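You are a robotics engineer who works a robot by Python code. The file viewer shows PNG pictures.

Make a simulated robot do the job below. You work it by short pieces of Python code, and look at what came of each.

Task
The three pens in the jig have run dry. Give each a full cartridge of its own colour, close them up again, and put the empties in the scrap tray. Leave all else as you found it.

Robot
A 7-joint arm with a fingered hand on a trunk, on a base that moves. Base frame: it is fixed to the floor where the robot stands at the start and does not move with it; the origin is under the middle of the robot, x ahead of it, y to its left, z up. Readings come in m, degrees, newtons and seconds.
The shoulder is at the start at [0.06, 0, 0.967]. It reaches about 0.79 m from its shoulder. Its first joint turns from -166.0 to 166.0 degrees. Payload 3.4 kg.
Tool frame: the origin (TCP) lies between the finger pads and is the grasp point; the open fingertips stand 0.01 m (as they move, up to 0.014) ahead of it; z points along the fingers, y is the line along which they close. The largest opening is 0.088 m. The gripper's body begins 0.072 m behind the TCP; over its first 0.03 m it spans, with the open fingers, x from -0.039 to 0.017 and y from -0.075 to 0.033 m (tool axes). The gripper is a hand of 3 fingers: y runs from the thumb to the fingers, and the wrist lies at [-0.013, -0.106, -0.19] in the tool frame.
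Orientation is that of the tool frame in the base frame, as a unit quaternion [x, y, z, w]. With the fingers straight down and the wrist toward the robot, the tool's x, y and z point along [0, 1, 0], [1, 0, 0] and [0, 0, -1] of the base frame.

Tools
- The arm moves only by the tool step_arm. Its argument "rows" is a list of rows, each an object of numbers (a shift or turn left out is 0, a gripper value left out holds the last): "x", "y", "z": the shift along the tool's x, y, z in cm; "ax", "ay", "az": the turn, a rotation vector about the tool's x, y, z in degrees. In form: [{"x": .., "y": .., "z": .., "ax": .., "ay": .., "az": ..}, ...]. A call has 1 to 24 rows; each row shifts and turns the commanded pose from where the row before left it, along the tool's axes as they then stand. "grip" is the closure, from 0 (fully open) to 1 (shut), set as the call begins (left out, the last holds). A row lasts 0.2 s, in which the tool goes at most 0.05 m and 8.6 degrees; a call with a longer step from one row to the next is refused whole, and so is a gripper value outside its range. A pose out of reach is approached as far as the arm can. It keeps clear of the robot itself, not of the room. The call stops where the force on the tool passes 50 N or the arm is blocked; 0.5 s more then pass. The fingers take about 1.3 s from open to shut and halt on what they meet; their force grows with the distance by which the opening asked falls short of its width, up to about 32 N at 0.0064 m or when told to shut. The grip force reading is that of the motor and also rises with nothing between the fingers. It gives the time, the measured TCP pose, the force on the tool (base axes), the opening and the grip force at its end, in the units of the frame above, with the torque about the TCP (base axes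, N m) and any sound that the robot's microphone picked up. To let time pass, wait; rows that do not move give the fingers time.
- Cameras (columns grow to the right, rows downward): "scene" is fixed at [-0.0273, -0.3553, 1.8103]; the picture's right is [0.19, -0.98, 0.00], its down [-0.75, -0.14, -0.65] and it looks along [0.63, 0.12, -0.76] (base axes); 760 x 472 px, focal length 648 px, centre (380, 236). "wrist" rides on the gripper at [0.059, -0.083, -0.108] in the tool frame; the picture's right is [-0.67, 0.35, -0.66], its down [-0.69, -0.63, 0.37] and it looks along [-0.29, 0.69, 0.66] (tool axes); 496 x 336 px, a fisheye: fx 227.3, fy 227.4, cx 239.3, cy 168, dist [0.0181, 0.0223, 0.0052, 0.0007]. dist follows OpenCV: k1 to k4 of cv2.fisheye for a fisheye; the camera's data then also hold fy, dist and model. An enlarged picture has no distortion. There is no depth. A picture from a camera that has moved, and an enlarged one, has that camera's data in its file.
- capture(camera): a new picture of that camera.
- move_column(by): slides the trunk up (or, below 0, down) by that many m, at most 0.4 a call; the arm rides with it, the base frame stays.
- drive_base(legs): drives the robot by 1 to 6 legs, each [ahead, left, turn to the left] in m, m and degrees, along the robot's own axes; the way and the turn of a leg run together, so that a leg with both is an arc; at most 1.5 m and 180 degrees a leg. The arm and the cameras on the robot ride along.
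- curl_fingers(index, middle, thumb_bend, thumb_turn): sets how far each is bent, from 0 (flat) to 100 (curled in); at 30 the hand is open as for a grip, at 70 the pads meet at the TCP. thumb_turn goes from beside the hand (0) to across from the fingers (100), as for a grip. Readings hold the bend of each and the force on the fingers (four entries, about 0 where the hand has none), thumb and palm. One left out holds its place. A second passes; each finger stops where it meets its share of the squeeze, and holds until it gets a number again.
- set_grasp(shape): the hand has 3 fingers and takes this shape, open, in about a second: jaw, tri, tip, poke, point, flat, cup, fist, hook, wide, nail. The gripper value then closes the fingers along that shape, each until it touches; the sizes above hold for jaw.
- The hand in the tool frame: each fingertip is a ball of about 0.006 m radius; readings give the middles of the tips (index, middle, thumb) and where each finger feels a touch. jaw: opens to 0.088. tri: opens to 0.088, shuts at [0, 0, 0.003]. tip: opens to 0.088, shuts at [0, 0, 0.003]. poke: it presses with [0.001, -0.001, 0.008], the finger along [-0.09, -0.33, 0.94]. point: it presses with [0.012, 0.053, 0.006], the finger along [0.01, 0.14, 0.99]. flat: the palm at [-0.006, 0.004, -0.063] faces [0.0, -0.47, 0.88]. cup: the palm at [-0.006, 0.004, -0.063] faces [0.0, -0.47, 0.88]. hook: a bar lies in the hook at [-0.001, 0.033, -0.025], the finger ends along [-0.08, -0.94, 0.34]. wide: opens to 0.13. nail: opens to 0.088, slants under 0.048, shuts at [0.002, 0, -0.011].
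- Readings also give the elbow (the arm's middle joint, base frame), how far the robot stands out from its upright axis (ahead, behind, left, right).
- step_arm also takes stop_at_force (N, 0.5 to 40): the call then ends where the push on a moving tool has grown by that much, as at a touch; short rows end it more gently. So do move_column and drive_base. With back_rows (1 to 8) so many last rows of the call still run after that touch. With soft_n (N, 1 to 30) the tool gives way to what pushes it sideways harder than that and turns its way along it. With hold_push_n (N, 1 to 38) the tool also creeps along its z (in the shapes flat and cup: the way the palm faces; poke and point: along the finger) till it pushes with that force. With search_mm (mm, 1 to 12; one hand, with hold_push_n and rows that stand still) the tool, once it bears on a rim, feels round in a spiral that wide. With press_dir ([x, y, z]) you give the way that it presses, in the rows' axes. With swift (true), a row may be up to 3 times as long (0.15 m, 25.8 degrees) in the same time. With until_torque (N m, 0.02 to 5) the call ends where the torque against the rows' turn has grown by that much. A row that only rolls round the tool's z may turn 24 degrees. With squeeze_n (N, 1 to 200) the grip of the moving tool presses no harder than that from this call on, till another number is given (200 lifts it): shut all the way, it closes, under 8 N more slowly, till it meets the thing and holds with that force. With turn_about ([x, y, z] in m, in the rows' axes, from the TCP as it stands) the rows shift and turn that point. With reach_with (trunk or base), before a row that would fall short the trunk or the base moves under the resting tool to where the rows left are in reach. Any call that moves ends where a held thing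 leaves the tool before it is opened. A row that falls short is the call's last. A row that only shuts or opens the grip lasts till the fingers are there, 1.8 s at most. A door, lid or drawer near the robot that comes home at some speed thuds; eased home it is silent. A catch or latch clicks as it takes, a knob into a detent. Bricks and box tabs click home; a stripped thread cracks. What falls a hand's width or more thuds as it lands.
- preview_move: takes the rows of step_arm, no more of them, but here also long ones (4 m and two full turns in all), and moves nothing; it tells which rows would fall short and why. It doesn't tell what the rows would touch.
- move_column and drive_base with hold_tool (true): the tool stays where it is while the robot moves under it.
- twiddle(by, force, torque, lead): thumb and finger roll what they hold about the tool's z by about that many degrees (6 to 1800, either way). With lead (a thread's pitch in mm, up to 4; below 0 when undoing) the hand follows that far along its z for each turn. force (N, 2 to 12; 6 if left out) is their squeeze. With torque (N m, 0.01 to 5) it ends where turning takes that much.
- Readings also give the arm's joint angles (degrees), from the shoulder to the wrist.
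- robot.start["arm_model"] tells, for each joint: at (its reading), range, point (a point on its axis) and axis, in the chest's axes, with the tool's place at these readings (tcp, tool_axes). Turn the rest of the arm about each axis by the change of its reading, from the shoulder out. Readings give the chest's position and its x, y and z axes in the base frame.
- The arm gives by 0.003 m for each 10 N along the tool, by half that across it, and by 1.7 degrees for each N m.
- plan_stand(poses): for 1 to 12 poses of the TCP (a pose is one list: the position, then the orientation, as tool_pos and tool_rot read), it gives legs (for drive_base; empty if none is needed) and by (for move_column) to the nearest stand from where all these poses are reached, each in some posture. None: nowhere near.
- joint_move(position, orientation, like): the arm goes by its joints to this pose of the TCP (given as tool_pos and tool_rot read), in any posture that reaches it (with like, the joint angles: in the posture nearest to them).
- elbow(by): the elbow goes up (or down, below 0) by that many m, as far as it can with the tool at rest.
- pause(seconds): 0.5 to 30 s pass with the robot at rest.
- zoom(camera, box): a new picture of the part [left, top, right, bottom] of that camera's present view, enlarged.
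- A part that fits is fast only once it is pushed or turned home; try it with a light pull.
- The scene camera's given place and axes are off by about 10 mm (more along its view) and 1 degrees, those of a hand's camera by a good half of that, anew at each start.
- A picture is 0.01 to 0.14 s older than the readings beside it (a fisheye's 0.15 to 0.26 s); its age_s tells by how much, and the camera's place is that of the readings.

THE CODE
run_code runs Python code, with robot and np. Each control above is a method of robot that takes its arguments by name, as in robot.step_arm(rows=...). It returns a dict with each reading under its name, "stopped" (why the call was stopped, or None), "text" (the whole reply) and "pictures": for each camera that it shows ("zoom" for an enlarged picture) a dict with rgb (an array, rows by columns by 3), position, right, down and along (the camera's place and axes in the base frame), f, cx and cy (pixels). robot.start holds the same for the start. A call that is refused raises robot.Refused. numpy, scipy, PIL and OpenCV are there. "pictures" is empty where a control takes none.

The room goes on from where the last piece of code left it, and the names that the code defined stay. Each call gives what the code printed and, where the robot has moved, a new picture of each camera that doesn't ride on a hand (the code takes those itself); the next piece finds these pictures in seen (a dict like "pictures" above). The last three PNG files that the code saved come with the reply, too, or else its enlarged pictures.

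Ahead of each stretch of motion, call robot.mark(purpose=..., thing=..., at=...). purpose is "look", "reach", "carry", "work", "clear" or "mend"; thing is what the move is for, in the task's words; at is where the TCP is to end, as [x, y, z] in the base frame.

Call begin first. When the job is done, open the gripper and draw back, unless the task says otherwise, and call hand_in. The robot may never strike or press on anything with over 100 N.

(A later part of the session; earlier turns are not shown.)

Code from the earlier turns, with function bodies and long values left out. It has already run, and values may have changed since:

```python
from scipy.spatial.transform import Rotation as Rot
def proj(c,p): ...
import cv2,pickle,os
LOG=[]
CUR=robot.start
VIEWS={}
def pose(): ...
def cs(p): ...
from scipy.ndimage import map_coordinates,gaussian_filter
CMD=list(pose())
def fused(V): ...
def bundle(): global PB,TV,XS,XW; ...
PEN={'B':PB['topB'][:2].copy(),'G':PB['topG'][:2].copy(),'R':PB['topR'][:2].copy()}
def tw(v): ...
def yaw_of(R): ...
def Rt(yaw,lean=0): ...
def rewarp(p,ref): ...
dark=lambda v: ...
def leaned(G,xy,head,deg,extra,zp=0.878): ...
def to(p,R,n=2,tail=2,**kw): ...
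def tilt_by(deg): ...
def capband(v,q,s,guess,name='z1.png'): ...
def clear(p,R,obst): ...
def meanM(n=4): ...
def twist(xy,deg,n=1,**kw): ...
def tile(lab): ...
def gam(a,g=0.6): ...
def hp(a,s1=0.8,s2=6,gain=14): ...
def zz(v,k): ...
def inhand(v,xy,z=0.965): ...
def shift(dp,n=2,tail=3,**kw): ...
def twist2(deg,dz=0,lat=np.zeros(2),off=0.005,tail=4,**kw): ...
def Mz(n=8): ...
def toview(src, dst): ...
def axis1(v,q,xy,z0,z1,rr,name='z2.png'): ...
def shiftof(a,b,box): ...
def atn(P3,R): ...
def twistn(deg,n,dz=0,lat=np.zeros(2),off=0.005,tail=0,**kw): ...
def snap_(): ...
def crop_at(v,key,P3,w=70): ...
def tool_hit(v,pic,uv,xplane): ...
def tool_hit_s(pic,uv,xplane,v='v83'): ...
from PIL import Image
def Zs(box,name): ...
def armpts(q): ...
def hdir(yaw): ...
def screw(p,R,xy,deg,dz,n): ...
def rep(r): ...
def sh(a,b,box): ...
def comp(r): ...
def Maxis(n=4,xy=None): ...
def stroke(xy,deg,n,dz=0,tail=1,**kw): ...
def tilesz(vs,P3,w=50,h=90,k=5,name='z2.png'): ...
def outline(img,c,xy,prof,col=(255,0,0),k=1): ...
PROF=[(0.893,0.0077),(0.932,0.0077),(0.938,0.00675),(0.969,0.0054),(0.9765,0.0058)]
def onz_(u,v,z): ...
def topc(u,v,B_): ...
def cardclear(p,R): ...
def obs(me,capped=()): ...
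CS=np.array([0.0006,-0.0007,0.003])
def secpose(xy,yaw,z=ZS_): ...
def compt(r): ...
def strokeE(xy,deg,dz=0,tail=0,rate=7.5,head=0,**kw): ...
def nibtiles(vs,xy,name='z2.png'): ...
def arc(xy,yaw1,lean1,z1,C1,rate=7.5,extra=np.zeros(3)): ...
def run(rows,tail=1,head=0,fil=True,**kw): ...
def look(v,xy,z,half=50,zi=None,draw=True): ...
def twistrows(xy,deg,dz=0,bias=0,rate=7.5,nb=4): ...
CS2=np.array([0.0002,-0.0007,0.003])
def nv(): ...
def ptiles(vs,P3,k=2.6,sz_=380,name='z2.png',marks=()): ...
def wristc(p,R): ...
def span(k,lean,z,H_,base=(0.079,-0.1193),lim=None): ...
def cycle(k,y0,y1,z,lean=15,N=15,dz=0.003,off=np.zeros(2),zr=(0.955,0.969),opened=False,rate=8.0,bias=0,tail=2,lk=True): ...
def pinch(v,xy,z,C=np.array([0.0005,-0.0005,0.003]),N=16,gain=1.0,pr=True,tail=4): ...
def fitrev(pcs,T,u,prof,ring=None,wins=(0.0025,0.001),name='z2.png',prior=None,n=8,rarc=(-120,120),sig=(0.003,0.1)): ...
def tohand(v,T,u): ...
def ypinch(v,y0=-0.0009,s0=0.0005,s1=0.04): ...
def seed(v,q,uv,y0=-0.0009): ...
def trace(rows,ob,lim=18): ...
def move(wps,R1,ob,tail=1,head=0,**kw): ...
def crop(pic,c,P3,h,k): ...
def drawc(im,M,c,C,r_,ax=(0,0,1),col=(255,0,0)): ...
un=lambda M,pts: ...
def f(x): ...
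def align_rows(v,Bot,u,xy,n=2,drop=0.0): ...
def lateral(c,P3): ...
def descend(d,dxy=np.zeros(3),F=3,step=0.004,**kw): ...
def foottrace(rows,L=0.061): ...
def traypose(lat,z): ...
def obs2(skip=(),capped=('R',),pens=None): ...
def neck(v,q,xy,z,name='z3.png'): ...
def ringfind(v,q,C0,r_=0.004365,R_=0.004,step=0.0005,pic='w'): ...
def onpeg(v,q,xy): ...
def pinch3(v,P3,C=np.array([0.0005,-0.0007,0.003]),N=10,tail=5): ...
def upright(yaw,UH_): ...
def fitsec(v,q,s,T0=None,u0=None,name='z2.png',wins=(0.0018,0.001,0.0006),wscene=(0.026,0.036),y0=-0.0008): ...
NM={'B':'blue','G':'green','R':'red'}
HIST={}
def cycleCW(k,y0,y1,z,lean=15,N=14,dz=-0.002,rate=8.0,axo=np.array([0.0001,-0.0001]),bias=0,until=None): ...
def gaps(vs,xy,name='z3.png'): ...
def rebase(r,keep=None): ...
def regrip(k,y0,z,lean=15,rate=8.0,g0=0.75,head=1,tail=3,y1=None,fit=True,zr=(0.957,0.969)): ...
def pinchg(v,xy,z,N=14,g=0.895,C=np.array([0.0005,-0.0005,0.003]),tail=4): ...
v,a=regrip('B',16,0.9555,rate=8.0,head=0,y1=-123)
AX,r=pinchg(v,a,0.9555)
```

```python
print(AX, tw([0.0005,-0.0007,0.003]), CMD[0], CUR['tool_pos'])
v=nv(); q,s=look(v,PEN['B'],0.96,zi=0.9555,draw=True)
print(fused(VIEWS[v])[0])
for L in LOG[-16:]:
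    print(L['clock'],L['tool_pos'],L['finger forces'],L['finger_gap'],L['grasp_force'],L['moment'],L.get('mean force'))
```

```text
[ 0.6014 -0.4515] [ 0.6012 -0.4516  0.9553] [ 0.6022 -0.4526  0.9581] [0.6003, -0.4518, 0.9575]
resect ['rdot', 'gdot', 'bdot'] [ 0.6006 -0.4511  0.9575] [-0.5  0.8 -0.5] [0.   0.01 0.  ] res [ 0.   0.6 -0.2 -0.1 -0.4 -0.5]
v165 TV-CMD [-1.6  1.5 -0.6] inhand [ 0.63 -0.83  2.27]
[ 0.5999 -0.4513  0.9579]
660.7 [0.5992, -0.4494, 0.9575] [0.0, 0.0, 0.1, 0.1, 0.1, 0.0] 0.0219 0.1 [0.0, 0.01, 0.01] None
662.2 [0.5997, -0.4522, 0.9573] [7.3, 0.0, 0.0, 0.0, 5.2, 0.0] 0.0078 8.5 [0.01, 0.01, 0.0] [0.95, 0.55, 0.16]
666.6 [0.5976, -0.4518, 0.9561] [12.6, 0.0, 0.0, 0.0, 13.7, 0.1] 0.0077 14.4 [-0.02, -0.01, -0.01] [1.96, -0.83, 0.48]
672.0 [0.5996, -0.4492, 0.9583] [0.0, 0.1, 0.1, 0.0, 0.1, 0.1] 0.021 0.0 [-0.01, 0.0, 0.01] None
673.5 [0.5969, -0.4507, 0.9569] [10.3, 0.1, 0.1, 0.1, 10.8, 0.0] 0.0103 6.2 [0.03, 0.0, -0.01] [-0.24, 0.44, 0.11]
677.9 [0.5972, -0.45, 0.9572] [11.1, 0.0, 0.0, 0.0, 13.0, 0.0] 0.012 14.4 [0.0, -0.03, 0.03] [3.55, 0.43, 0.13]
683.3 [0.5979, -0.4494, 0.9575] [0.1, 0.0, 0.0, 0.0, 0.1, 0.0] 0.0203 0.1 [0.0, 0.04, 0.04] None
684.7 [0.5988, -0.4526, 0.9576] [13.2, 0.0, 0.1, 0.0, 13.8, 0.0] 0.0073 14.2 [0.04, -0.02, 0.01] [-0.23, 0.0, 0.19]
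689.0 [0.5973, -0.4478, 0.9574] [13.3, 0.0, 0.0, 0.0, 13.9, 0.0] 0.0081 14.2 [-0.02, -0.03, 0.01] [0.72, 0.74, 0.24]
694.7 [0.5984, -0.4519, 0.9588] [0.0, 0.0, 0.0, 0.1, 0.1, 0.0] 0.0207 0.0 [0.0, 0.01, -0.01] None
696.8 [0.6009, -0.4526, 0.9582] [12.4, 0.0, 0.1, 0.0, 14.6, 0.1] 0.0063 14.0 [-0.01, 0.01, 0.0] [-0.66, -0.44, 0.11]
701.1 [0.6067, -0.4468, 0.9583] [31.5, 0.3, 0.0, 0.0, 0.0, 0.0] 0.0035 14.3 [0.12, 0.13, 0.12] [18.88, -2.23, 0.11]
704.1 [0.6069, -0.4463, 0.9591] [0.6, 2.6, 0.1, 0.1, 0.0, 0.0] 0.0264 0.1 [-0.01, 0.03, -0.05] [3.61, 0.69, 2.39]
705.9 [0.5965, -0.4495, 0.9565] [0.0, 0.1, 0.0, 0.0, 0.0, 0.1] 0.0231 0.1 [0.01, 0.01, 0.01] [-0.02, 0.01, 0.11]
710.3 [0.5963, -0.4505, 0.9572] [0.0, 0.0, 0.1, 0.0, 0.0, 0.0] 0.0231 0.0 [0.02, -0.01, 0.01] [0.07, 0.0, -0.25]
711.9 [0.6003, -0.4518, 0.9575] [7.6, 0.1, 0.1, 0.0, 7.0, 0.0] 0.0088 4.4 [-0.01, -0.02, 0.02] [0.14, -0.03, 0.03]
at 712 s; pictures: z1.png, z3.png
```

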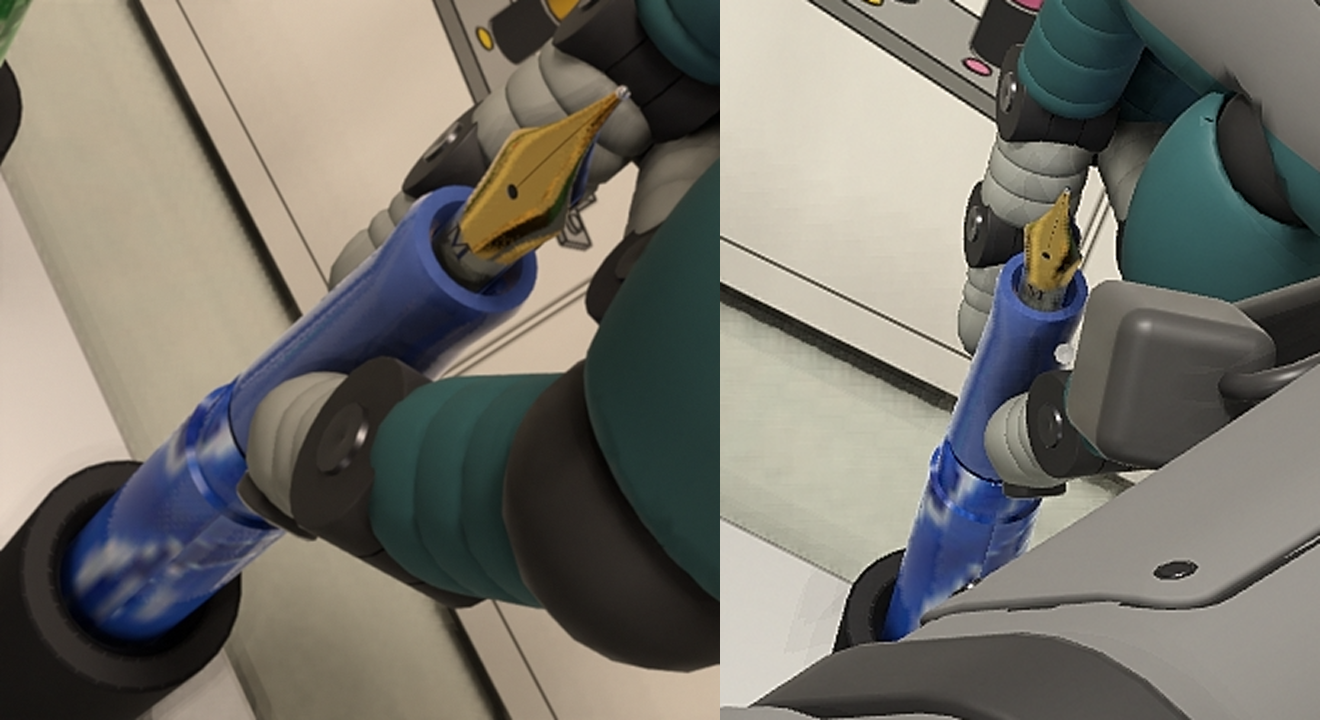

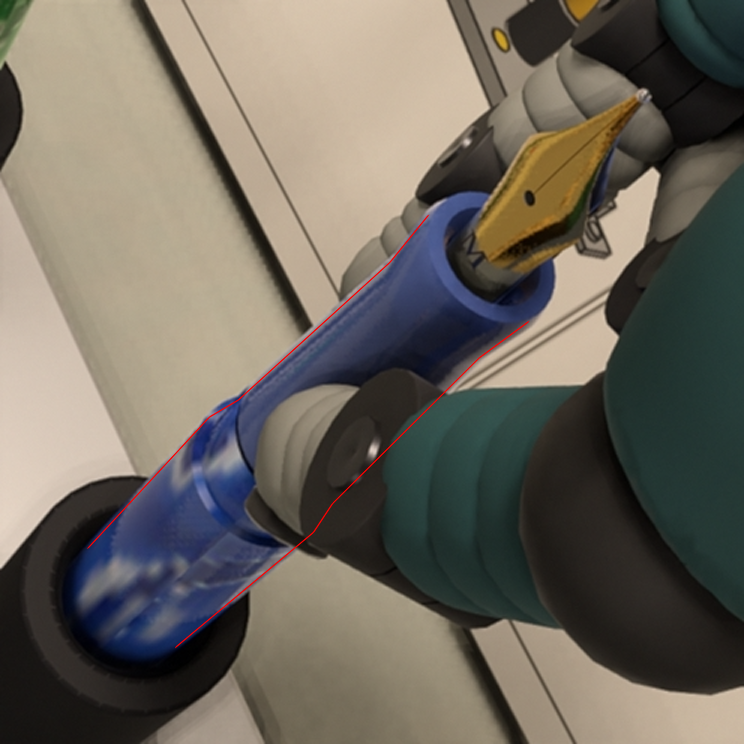

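```python
CMD[0]=np.array([0.6005,-0.4513,0.9577]); AX=PEN['B']+[0,-0.0001]
def turn(k,AX,deg,dz=0,rate=6.8,tail=2,z=0.9555,v0=None,**kw):
    xy=PEN[k]; rows=twistrows(AX,deg,dz=dz,rate=rate); t=robot.preview_move(rows=rows)['text'].split('\n')[0]
    if not t.startswith('every row'): print(t); return None
    r=run(rows,fil=False,tail=min(tail,24-len(rows)),**kw)
    if r['stopped']: rebase(r)
    v2=nv(); q,s=look(v2,xy,0.96,zi=z,draw=False)
    if v0: nibtiles([v0,v2],xy); HIST.setdefault(k,[]).append((v0,v2))
    return r,v2
r,v2=turn('B',AX,-139,dz=-0.0005,v0=v)
gaps(['v159','v163',v2],PEN['B'])
```

```text
t 717.2 yaw -123 Fh -0.8 Fy 0.1 Fz 0.6 p [0.5988, -0.4506, 0.9575] ff [6.7, 0.0, 6.6] Mz -0.03 tips [[0.7, 9.2, 3.6], [-0.1, -10.8, 2.2]]  
resect ['bdot'] [ 0.5989 -0.451   0.9574] [ 0.3 -0.3 -0.1] [-0.01 -0.01  0.  ] res [-0.2 -0.2]
v166 TV-CMD [ 0.8 -0.7  0.2] inhand [-0.41 -0.94  1.89]
at 717 s; pictures: scene, z1.png, z2.png, z3.png
```

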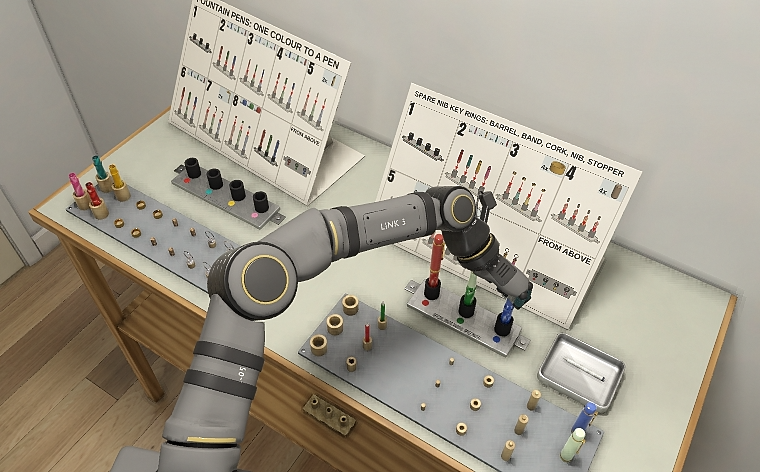

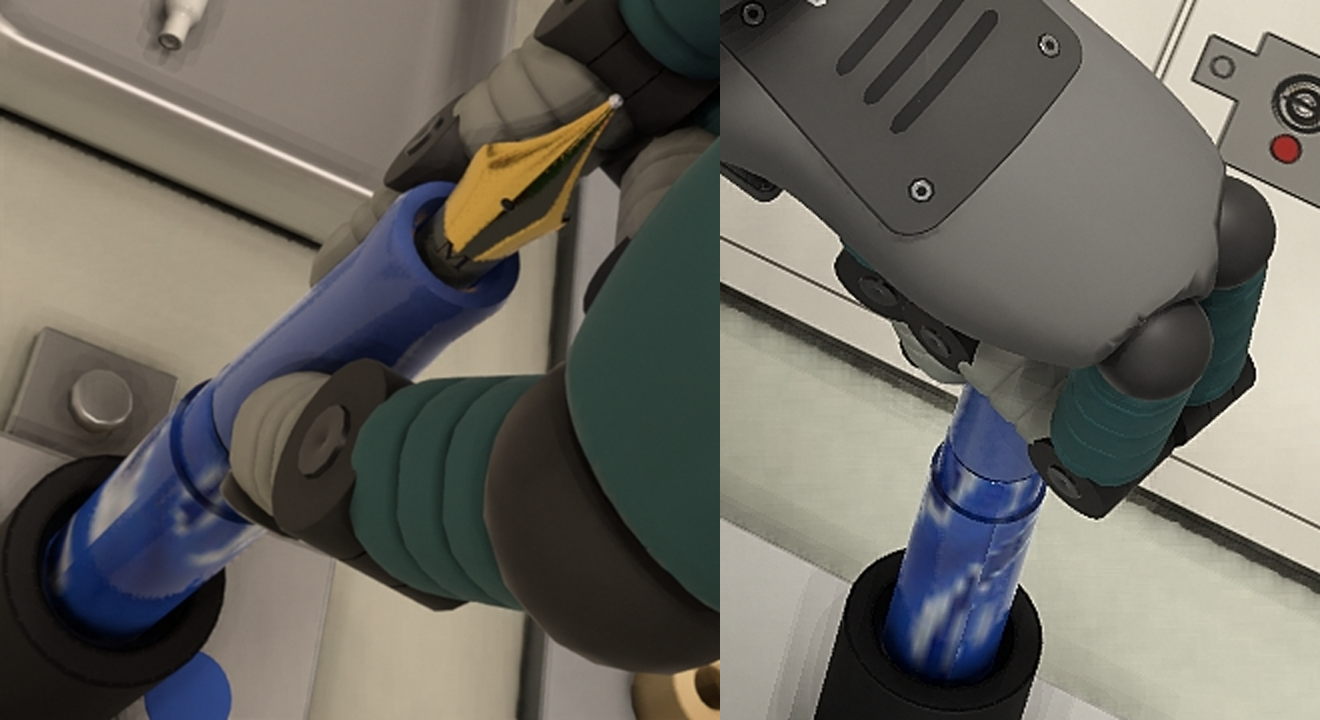

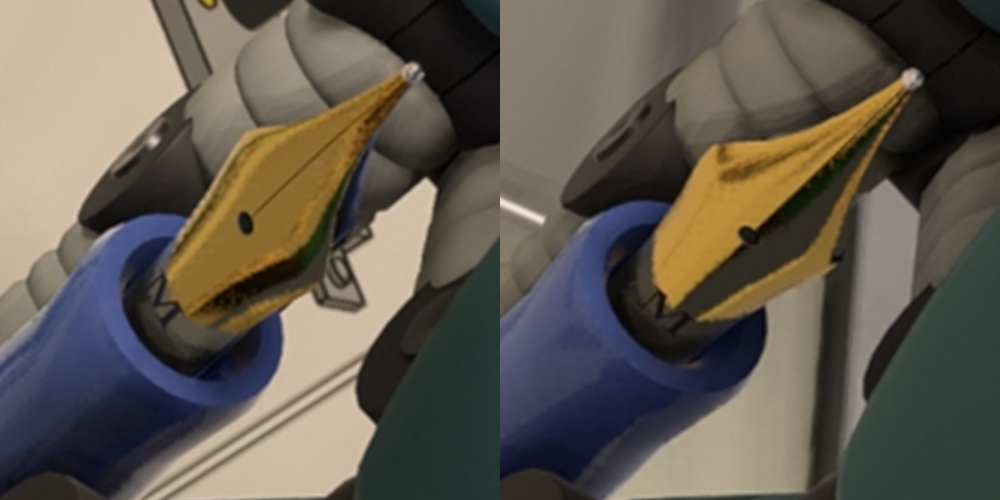

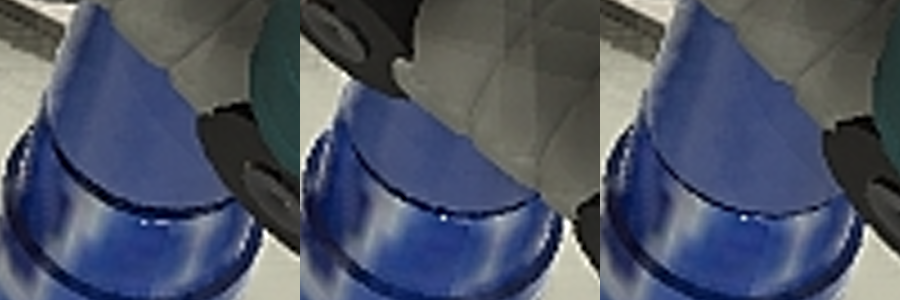

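```python
L=[]
for v_,V in VIEWS.items():
    if 'scene' in V:
        s=V['scene']; u,w=proj(cs(s),np.r_[PEN['B'],0.9385])
        if 40<u<720 and 40<w<430: L.append(v_)
print(L)
def gsheet(vs,xy,name='z3.png',h=110,k=3.2,cols=7):
    out=[]
    for v_ in vs:
        s=VIEWS[v_]['scene']; im,M=crop(s,cs(s),np.r_[xy,0.9385],h,k); im=im.copy(); cv2.putText(im,v_,(3,16),0,0.5,(255,255,0),1); out.append(im)
    while len(out)%cols: out.append(np.zeros_like(out[0]))
    Image.fromarray(np.vstack([np.hstack(out[i:i+cols]) for i in range(0,len(out),cols)])).save(name)
gsheet(L[:27]+[v2],PEN['B'])
```

```text
['v9', 'v10', 'v12', 'v13', 'v14', 'v15', 'v16', 'v17b', 'v18', 'v19', 'v20', 'v21', 'v23', 'v24', 'v25', 'v26', 'v27', 'v28', 'v29', 'v30', 'v31', 'v32', 'v33', 'v34', 'v35', 'v36', 'v37', 'v38', 'v39', 'v40', 'v41', 'v42', 'v43', 'v47', 'v49', 'v50', 'v51', 'v52', 'v62', 'v63', 'v65', 'v67', 'v68', 'v69', 'v70', 'v71', 'v72', 'v73', 'v74', 'v75', 'v76', 'v77', 'v78', 'v81', 'v85', 'v86', 'v87', 'v88', 'v89', 'v90', 'v91', 'v92', 'v93', 'v94', 'v95', 'v96', 'v97', 'v98', 'v99', 'v100', 'v101', 'v102', 'v103', 'v104', 'v105', 'v106', 'v107', 'v108', 'v109', 'v110', 'v111', 'v112', 'v113', 'v114', 'v115', 'v116', 'v117', 'v118', 'v119', 'v120', 'v121', 'v122', 'v123', 'v124', 'v125', 'v126', 'v127', 'v128', 'v132', 'v133', 'v134', 'v139', 'v140', 'v142', 'v143', 'v144', 'v145', 'v146', 'v147', 'v148', 'v149', 'v150', 'v151', 'v152', 'v153', 'v154', 'v155', 'v156', 'v157', 'v158', 'v159', 'v160', 'v161', 'v162', 'v163', 'v164', 'v165', 'v166']
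at 717 s; pictures: z3.png
```

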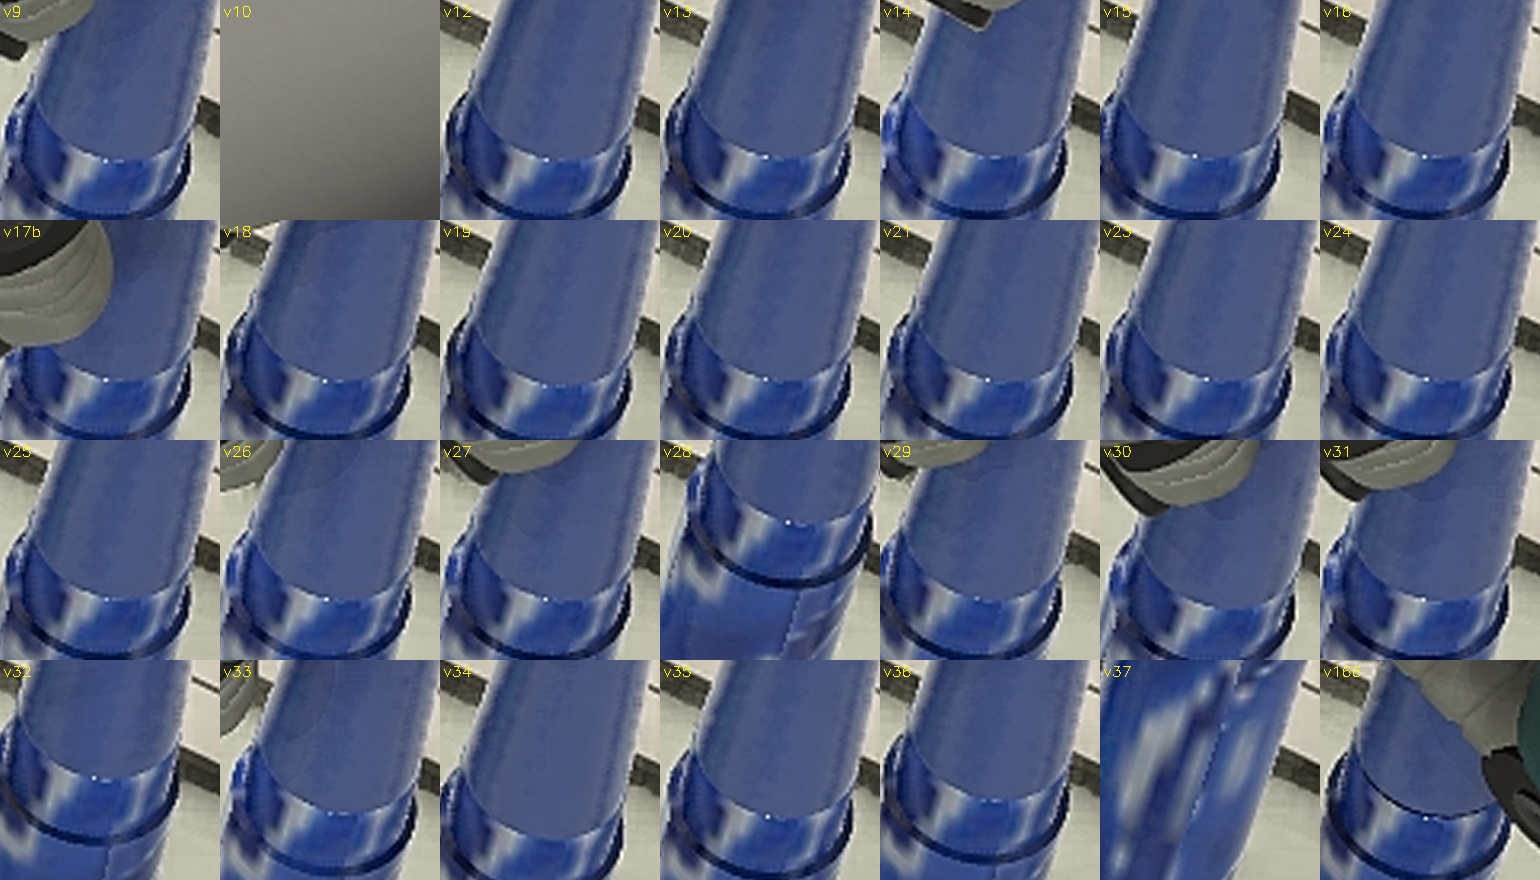

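```python
def gapw(v_,xy,ch=2,show=False,an=np.arange(-50,1,5)):
    s=VIEWS[v_]['scene']; c_=cs(s); g=s['rgb'].astype(float)[:,:,ch]; zs_=np.arange(0.936,0.9445,0.00005)
    prof=np.array([np.mean(map_coordinates(g,np.array([proj(c_,P) for P in RING(xy,z,c_,an)]).T[::-1],order=1)) for z in zs_])
    return zs_,prof
def RING(xy,z,c_,an,r_=0.0068):
    d=c_['position'][:2]-xy; a0=np.arctan2(d[1],d[0]); a=a0+np.radians(an); return np.c_[xy[0]+r_*np.cos(a),xy[1]+r_*np.sin(a),np.full(len(a),z)]
def gapmm(v_,xy,ch=2,an=np.arange(-45,-4,4)):
    zs_,p=gapw(v_,xy,ch,an=an); m=(zs_>0.9385)&(zs_<0.943); i=np.argmin(np.where(m,p,999)); top=np.median(p[-25:]); w=(abs(zs_-zs_[i])<0.0012)
    lo=np.median(p[(zs_<zs_[i]-0.0009)&(zs_>zs_[i]-0.0014)]); ref=np.where(zs_>zs_[i],top,lo)
    return round(float(np.sum(np.clip(1-p/ref,-0.1,1)[w])*0.05),3),round(float(zs_[i]),4),round(float(p[i]/top),2)
for v_ in ['v12','v20','v150','v153','v155','v157','v159','v160','v161','v163','v164','v165','v166']: print(v_,gapmm(v_,PEN['B']))
```

```text
v12 (0.026, 0.9412, 0.97)
v20 (0.046, 0.9411, 0.95)
v150 (1.162, 0.942, 0.3)
v153 (1.192, 0.9417, 0.31)
v155 (1.202, 0.9416, 0.36)
v157 (0.944, 0.9418, 0.3)
v159 (0.818, 0.9414, 0.32)
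v160 (0.9, 0.9415, 0.22)
v161 (0.462, 0.9398, 0.5)
v163 (0.456, 0.9414, 0.43)
v164 (0.51, 0.9414, 0.37)
v165 (0.464, 0.9412, 0.41)
v166 (0.323, 0.9414, 0.53)
at 717 s; pictures: none, as the robot has not moved
```

```python
ob=obs2(skip=('B','sec','cartB'),capped=('R',))
for z,lean in ((0.9555,15),(0.950,15),(0.950,18),(0.949,20)):
    print(z,lean,[(y,min(clear(np.r_[PEN['B'],z]-Rt(y,lean).apply(CS),Rt(y,lean),ob).items(),key=lambda t:t[1])) for y in (-123,-110,-95,-80,-60,-30,0,16)])
```

```text
0.9555 15 [(-123, ('G', 4)), (-110, ('G', 10)), (-95, ('G', 19)), (-80, ('G', 30)), (-60, ('G', 44)), (-30, ('G', 62)), (0, ('G', 59)), (16, ('G', 49))]
0.95 15 [(-123, ('G', 3)), (-110, ('G', 9)), (-95, ('G', 18)), (-80, ('G', 29)), (-60, ('G', 44)), (-30, ('G', 62)), (0, ('G', 59)), (16, ('G', 49))]
0.95 18 [(-123, ('G', 3)), (-110, ('G', 10)), (-95, ('G', 20)), (-80, ('G', 32)), (-60, ('G', 46)), (-30, ('G', 63)), (0, ('G', 60)), (16, ('G', 50))]
0.949 20 [(-123, ('G', 3)), (-110, ('G', 11)), (-95, ('G', 22)), (-80, ('G', 33)), (-60, ('G', 48)), (-30, ('G', 64)), (0, ('G', 61)), (16, ('G', 51))]
at 717 s; pictures: none, as the robot has not moved
```

```python
v,a=regrip('B',14,0.950,lean=18,rate=8.0,head=1,y1=-110,zr=(0.953,0.966))
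AX,r=pinchg(v,a,0.950,N=18,g=0.92)
v=nv(); q,s=look(v,PEN['B'],0.96,zi=0.950)
```

```text
t 722.8 yaw 14 Fh -0.1 Fy -0.1 Fz 0.2 p [0.6005, -0.4524, 0.9519] ff [0.0, 0.0, 0.1] Mz 0.0 tips [[-0.2, 17.2, 3.2], [-0.5, -17.0, 1.7]]  
   reading-cmd [ 0.  -1.3 -0.9] [0.01 0.25 0.02]
resect ['rdot', 'gdot', 'bdot'] [ 0.6006 -0.4516  0.9525] [0.4 0.3 0.2] [ 0.   -0.01  0.  ] res [-0.1  0.1 -0.1 -0.2  0.2 -0.2]
v167 TV-CMD [ 0.2 -0.2 -0.1] inhand [ 0.76 -0.73  2.84]
fit [ 0.5995 -0.4513  0.953 ] [ 0.5995 -0.4513  0.966 ] dia mm [13.7039 12.6595] n 47 inl 24 tilt [0. 0.]
shift [-0.3 -0.4  0. ] t 725.2 yaw 14 Fh 1.3 Fy 1.1 Fz 0.3 p [0.6008, -0.4522, 0.9518] ff [10.3, 0.1, 9.0] Mz -0.02 tips [[1.8, 8.3, 2.9], [1.0, -11.3, 2.0]]   gap 0.0093 gf 5.1
resect ['rdot', 'gdot', 'bdot'] [ 0.6008 -0.4517  0.9523] [ 0.5  0.2 -0. ] [-0.   -0.01 -0.01] res [ 0.2  0.3 -0.1 -0.2 -0.  -0.3]
v168 TV-CMD [ 0.6  0.1 -0.3] inhand [ 0.95 -0.85  2.7 ]
at 725 s; pictures: scene, z2.png, z1.png, z3.png
```

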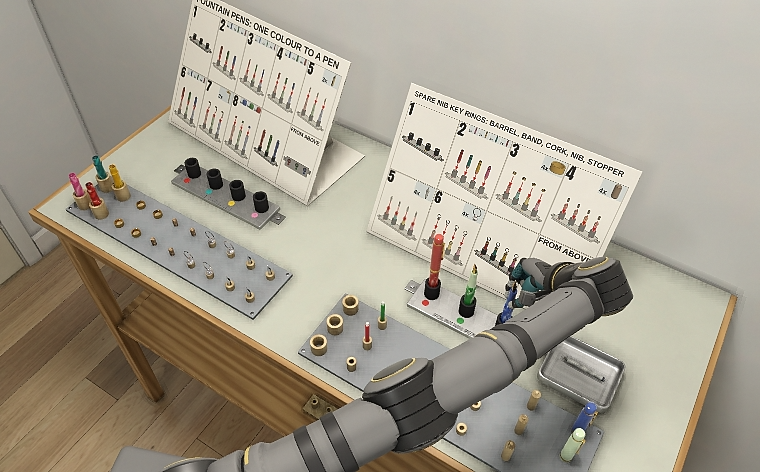

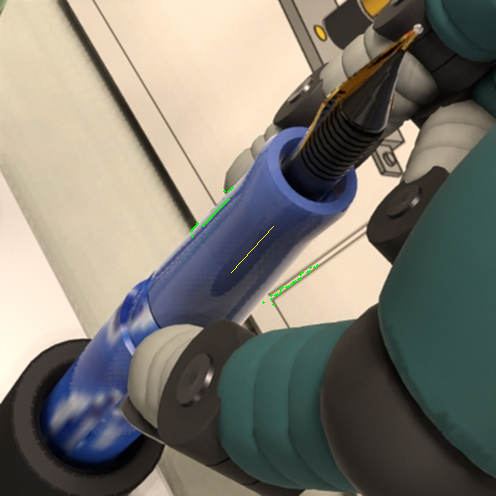

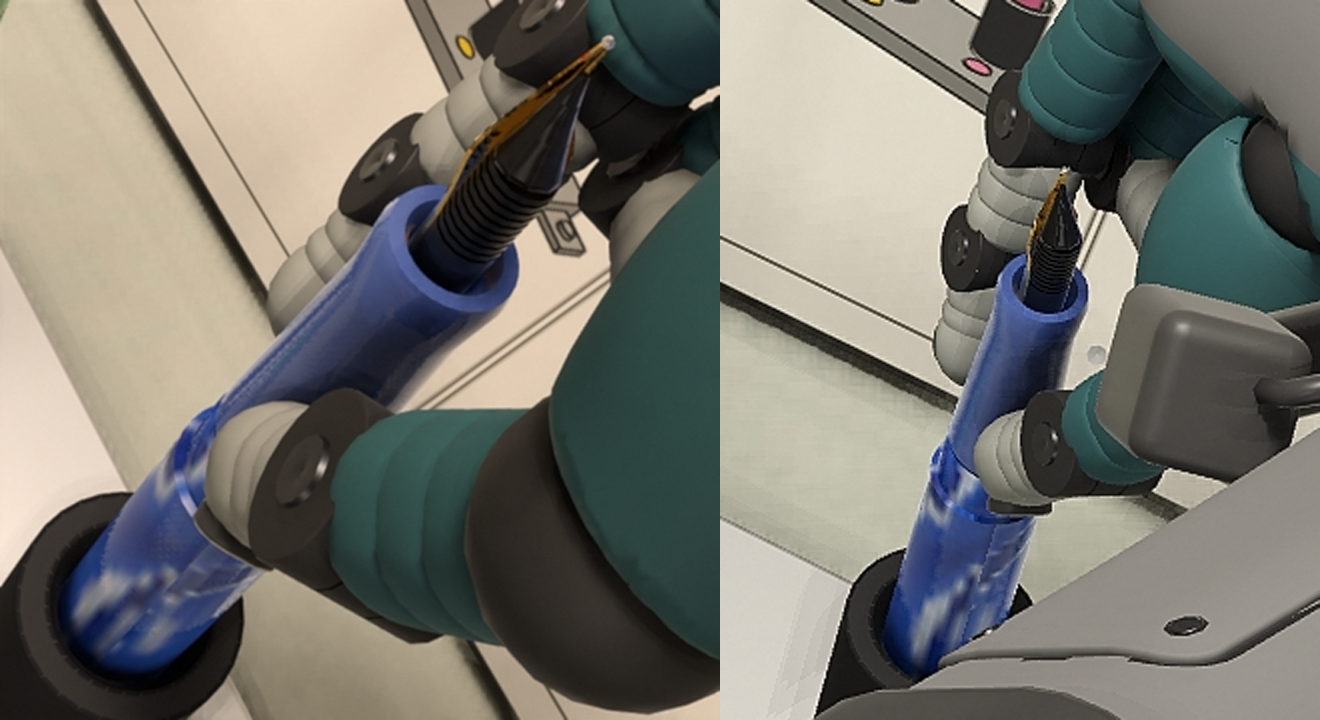

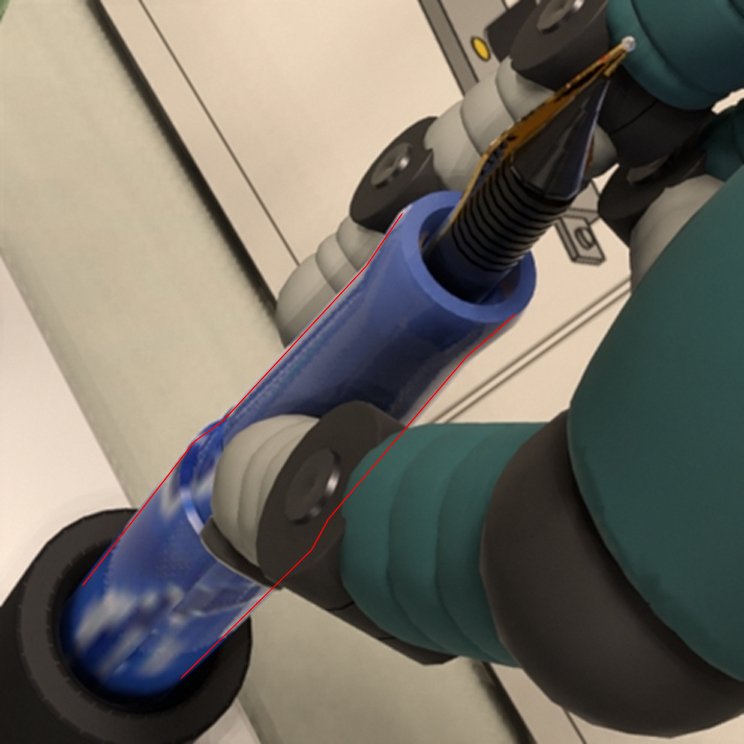

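```python
AX=PEN['B']-(TV[v][0]-CMD[0])[:2]
rows=[{}]+twistrows(AX,-120,dz=-0.0003,rate=6.0,bias=0.0004); print(len(rows),robot.preview_move(rows=rows)['text'].split('\n')[0])
c0=[CMD[0].copy(),CMD[1]]
r=run(rows,fil=False,tail=2,grip=0.965,squeeze_n=18,until_torque=0.055); print(r['text'][:300])
if r['stopped']: rebase(r)
v2=nv(); q,s=look(v2,PEN['B'],0.96,zi=0.950,draw=False); nibtiles([v,v2],PEN['B']); gaps(['v166',v,v2],PEN['B']); print(gapmm(v2,PEN['B']), Mz(8))
```

```text
22 every row is in reach
t 730.6 yaw -106 Fh 1.5 Fy 0.2 Fz 1.2 p [0.5981, -0.451, 0.9531] ff [17.0, 0.1, 16.8] Mz 0.0 tips [[1.4, 8.1, 3.1], [0.2, -11.0, 2.9]]  
clock: 730.6
tool_pos: [0.5981, -0.451, 0.9531]
tool_rot: [0.978, -0.137, 0.156, 0.023]
wrist_force: [1.2, -1.0, 1.1]
mean force: [1.4, -0.64, 1.23]
moment: [-0.01, 0.03, 0.0]
finger_gap: 0.0087
grasp_force: 18.0
shape: tip
bend: [68.0, 100.0, 64.0, 100.0]
finger forces: [17.0, 0.1, 0.0, 0.1, 16.8, 
resect ['bdot'] [ 0.5983 -0.4509  0.9525] [ 0.4  0.3 -0.2] [ 0.01 -0.01 -0.  ] res [-0.3  0.1]
v169 TV-CMD [ 0.8 -0.2  0.2] inhand [ 0.15 -1.05  2.73]
(0.09, 0.9413, 0.97) -0.00875
at 735 s; pictures: scene, z1.png, z2.png, z3.png
```

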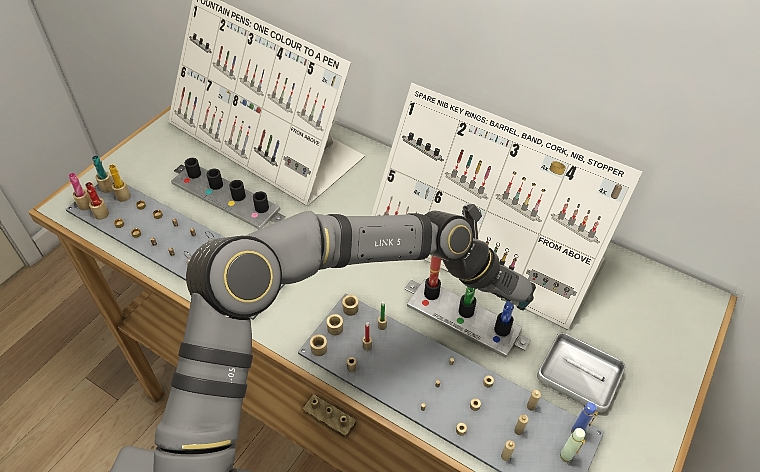

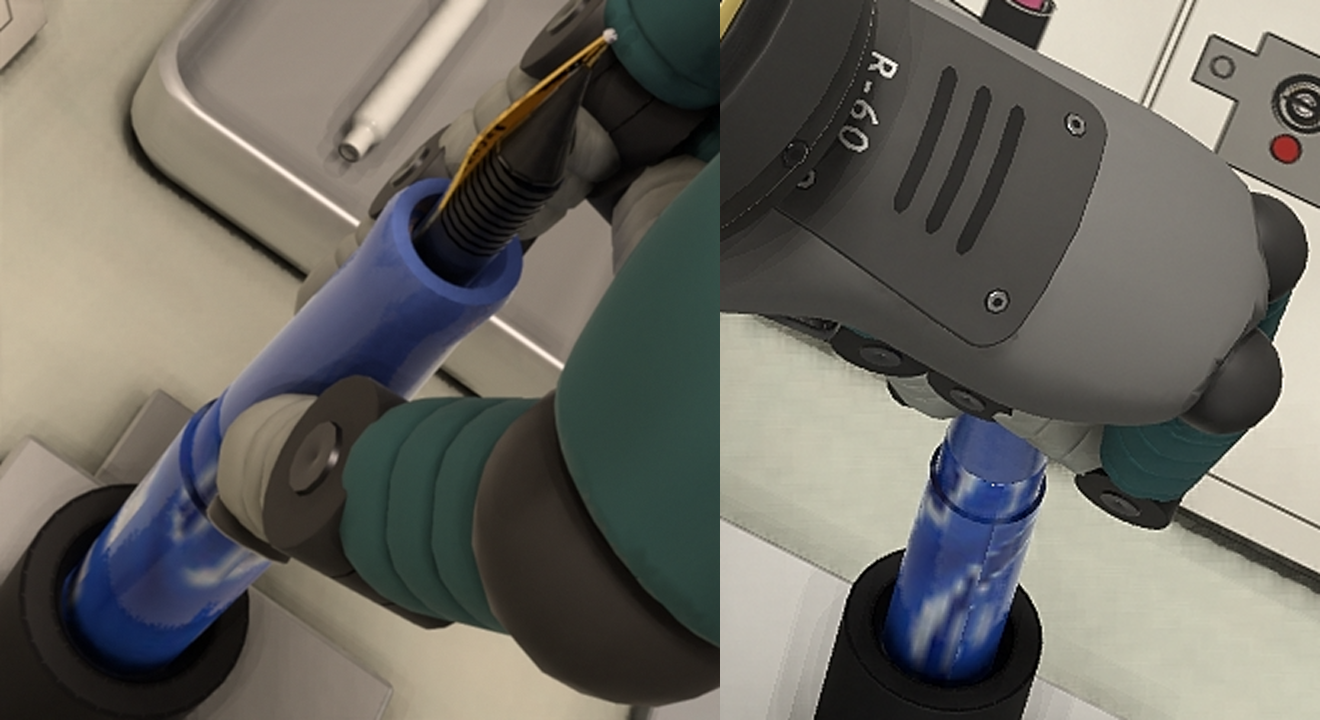

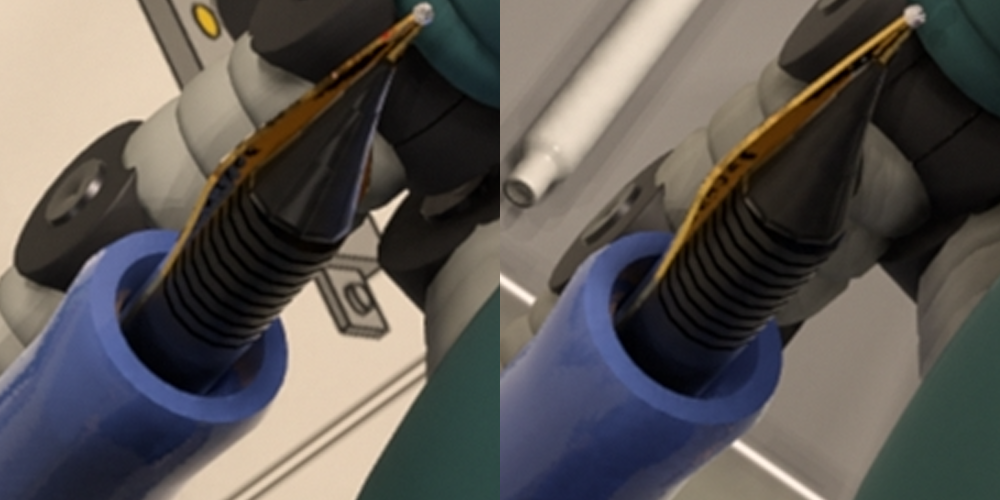

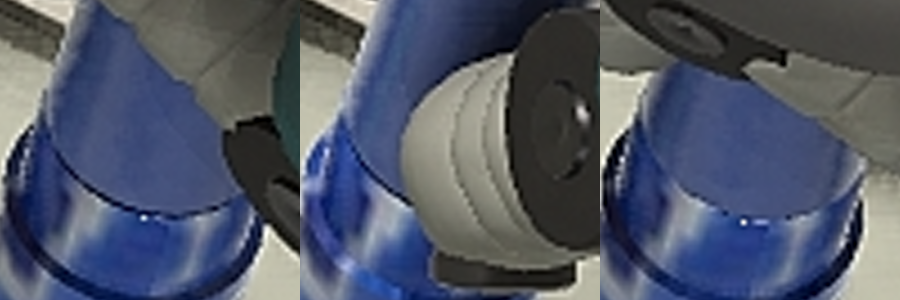

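```python
v,a=regrip('B',-10,0.950,lean=18,rate=8.0,head=1,y1=-70,fit=False)
AX,r=pinchg(v,a,0.950,N=20,g=0.98,tail=5)
v=nv(); q,s=look(v,PEN['B'],0.96,zi=0.950)
```

```text
t 739.0 yaw -10 Fh 0.2 Fy -0.2 Fz 0.2 p [0.6005, -0.4522, 0.9528] ff [0.1, 0.1, 0.0] Mz 0.0 tips [[1.1, 16.9, 2.9], [0.8, -18.6, 2.0]]  
   reading-cmd [ 0.5 -0.8  0. ] [-0.13 -0.15  0.12]
resect ['rdot', 'gdot', 'bdot'] [ 0.6005 -0.4522  0.9523] [ 0.1  0.2 -0.6] [-0.02  0.   -0.01] res [ 0.5  0.6 -0.1 -0.  -0.5 -0.3]
v170 TV-CMD [ 0.4 -0.6 -0.5] inhand [ 0.99 -1.34  2.7 ]
shift [-0.8  0.5  0. ] t 740.9 yaw -10 Fh -0.2 Fy 0.1 Fz 0.2 p [0.6001, -0.4518, 0.9518] ff [19.2, 0.0, 18.9] Mz 0.0 tips [[1.3, 9.3, 3.7], [0.3, -11.4, 2.1]]   gap 0.0076 gf 20.3
resect ['rdot', 'gdot', 'bdot'] [ 0.6    -0.4516  0.9517] [ 0.4  0.1 -0.7] [-0.02 -0.   -0.01] res [ 0.5  0.8 -0.1 -0.  -0.6 -0.6]
v171 TV-CMD [ 0.7 -0.5 -1.1] inhand [ 0.7  -0.77  1.99]
at 741 s; pictures: scene, z1.png, z3.png
```

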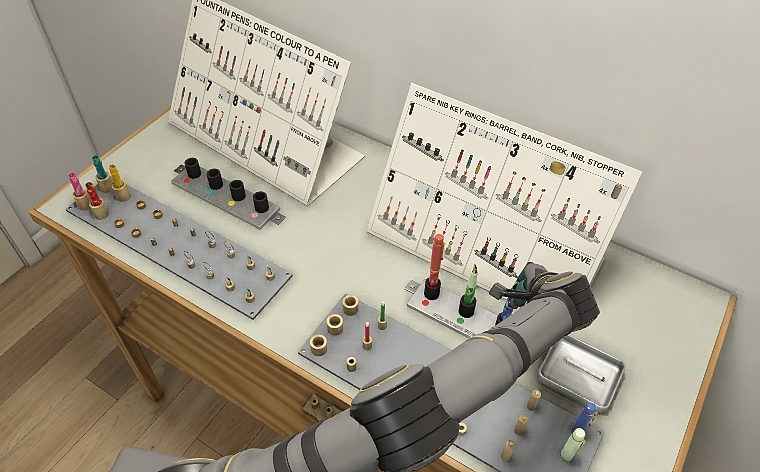

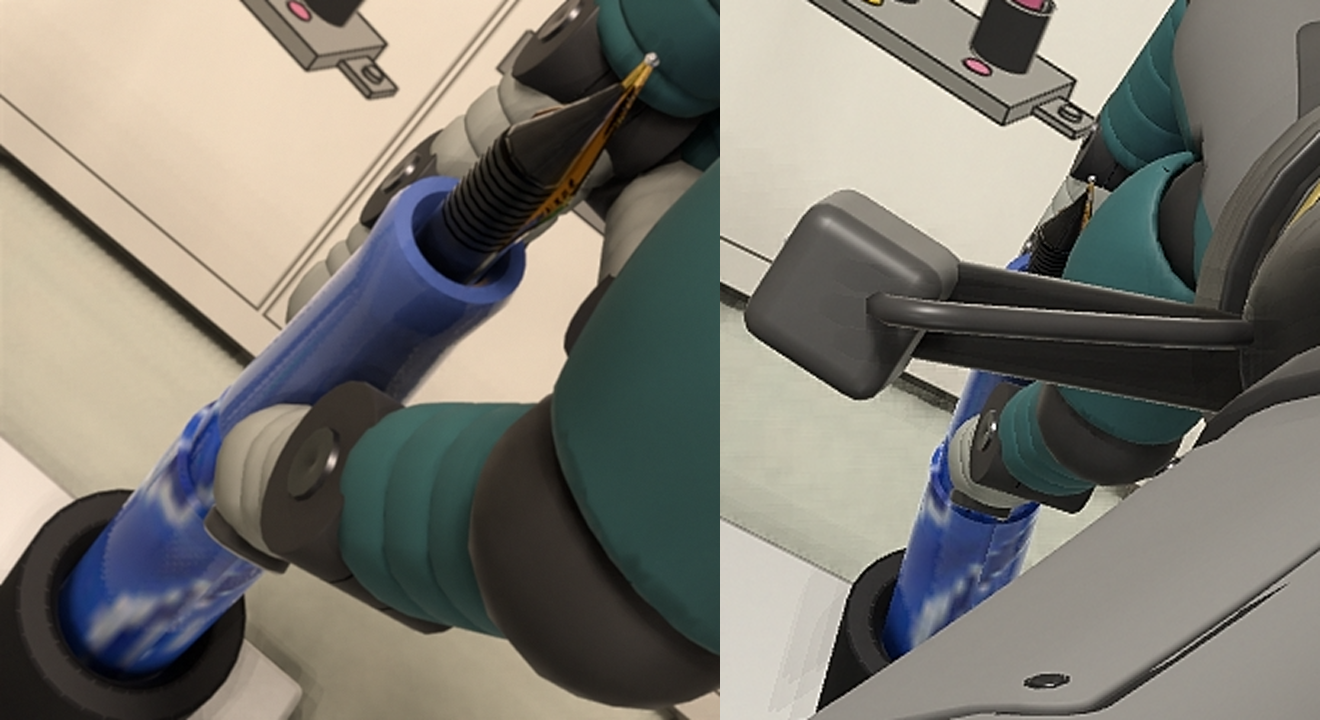

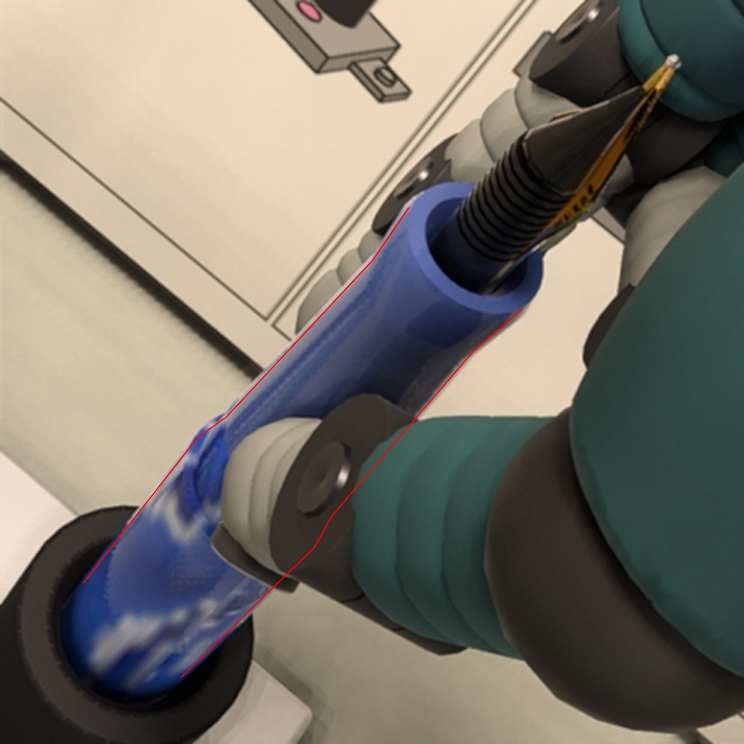

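```python
AX=PEN['B']-(TV[v][0]-CMD[0])[:2]
rows=twistrows(AX,-85,dz=-0.0002,rate=4.2,bias=0.0001); print(len(rows),robot.preview_move(rows=rows)['text'].split('\n')[0])
r=run(rows,fil=False,tail=2,until_torque=0.06)
if r['stopped']: rebase(r)
v2=nv(); q,s=look(v2,PEN['B'],0.96,zi=0.950,draw=False); nibtiles([v,v2],PEN['B']); gaps(['v12','v169',v2],PEN['B']); print(gapmm(v2,PEN['B']),r['moment'])
```

```text
22 every row is in reach
t 746.6 yaw -95 Fh -1.8 Fy 1.0 Fz 0.2 p [0.5975, -0.4516, 0.9509] ff [18.6, 0.0, 18.0] Mz 0.02 tips [[1.3, 7.8, 2.5], [2.5, -10.7, 1.8]]  
resect ['gdot', 'bdot'] [ 0.5978 -0.4507  0.9517] [ 0.2  0.2 -0.2] [ 0.01 -0.01  0.01] res [ 0.3  0.2 -0.6 -0.1]
v172 TV-CMD [ 0.2 -0.4 -0.9] inhand [ 1.09 -0.66  2.16]
(0.107, 0.9415, 0.97) [-0.03, 0.02, 0.02]
at 747 s; pictures: scene, z1.png, z2.png, z3.png
```

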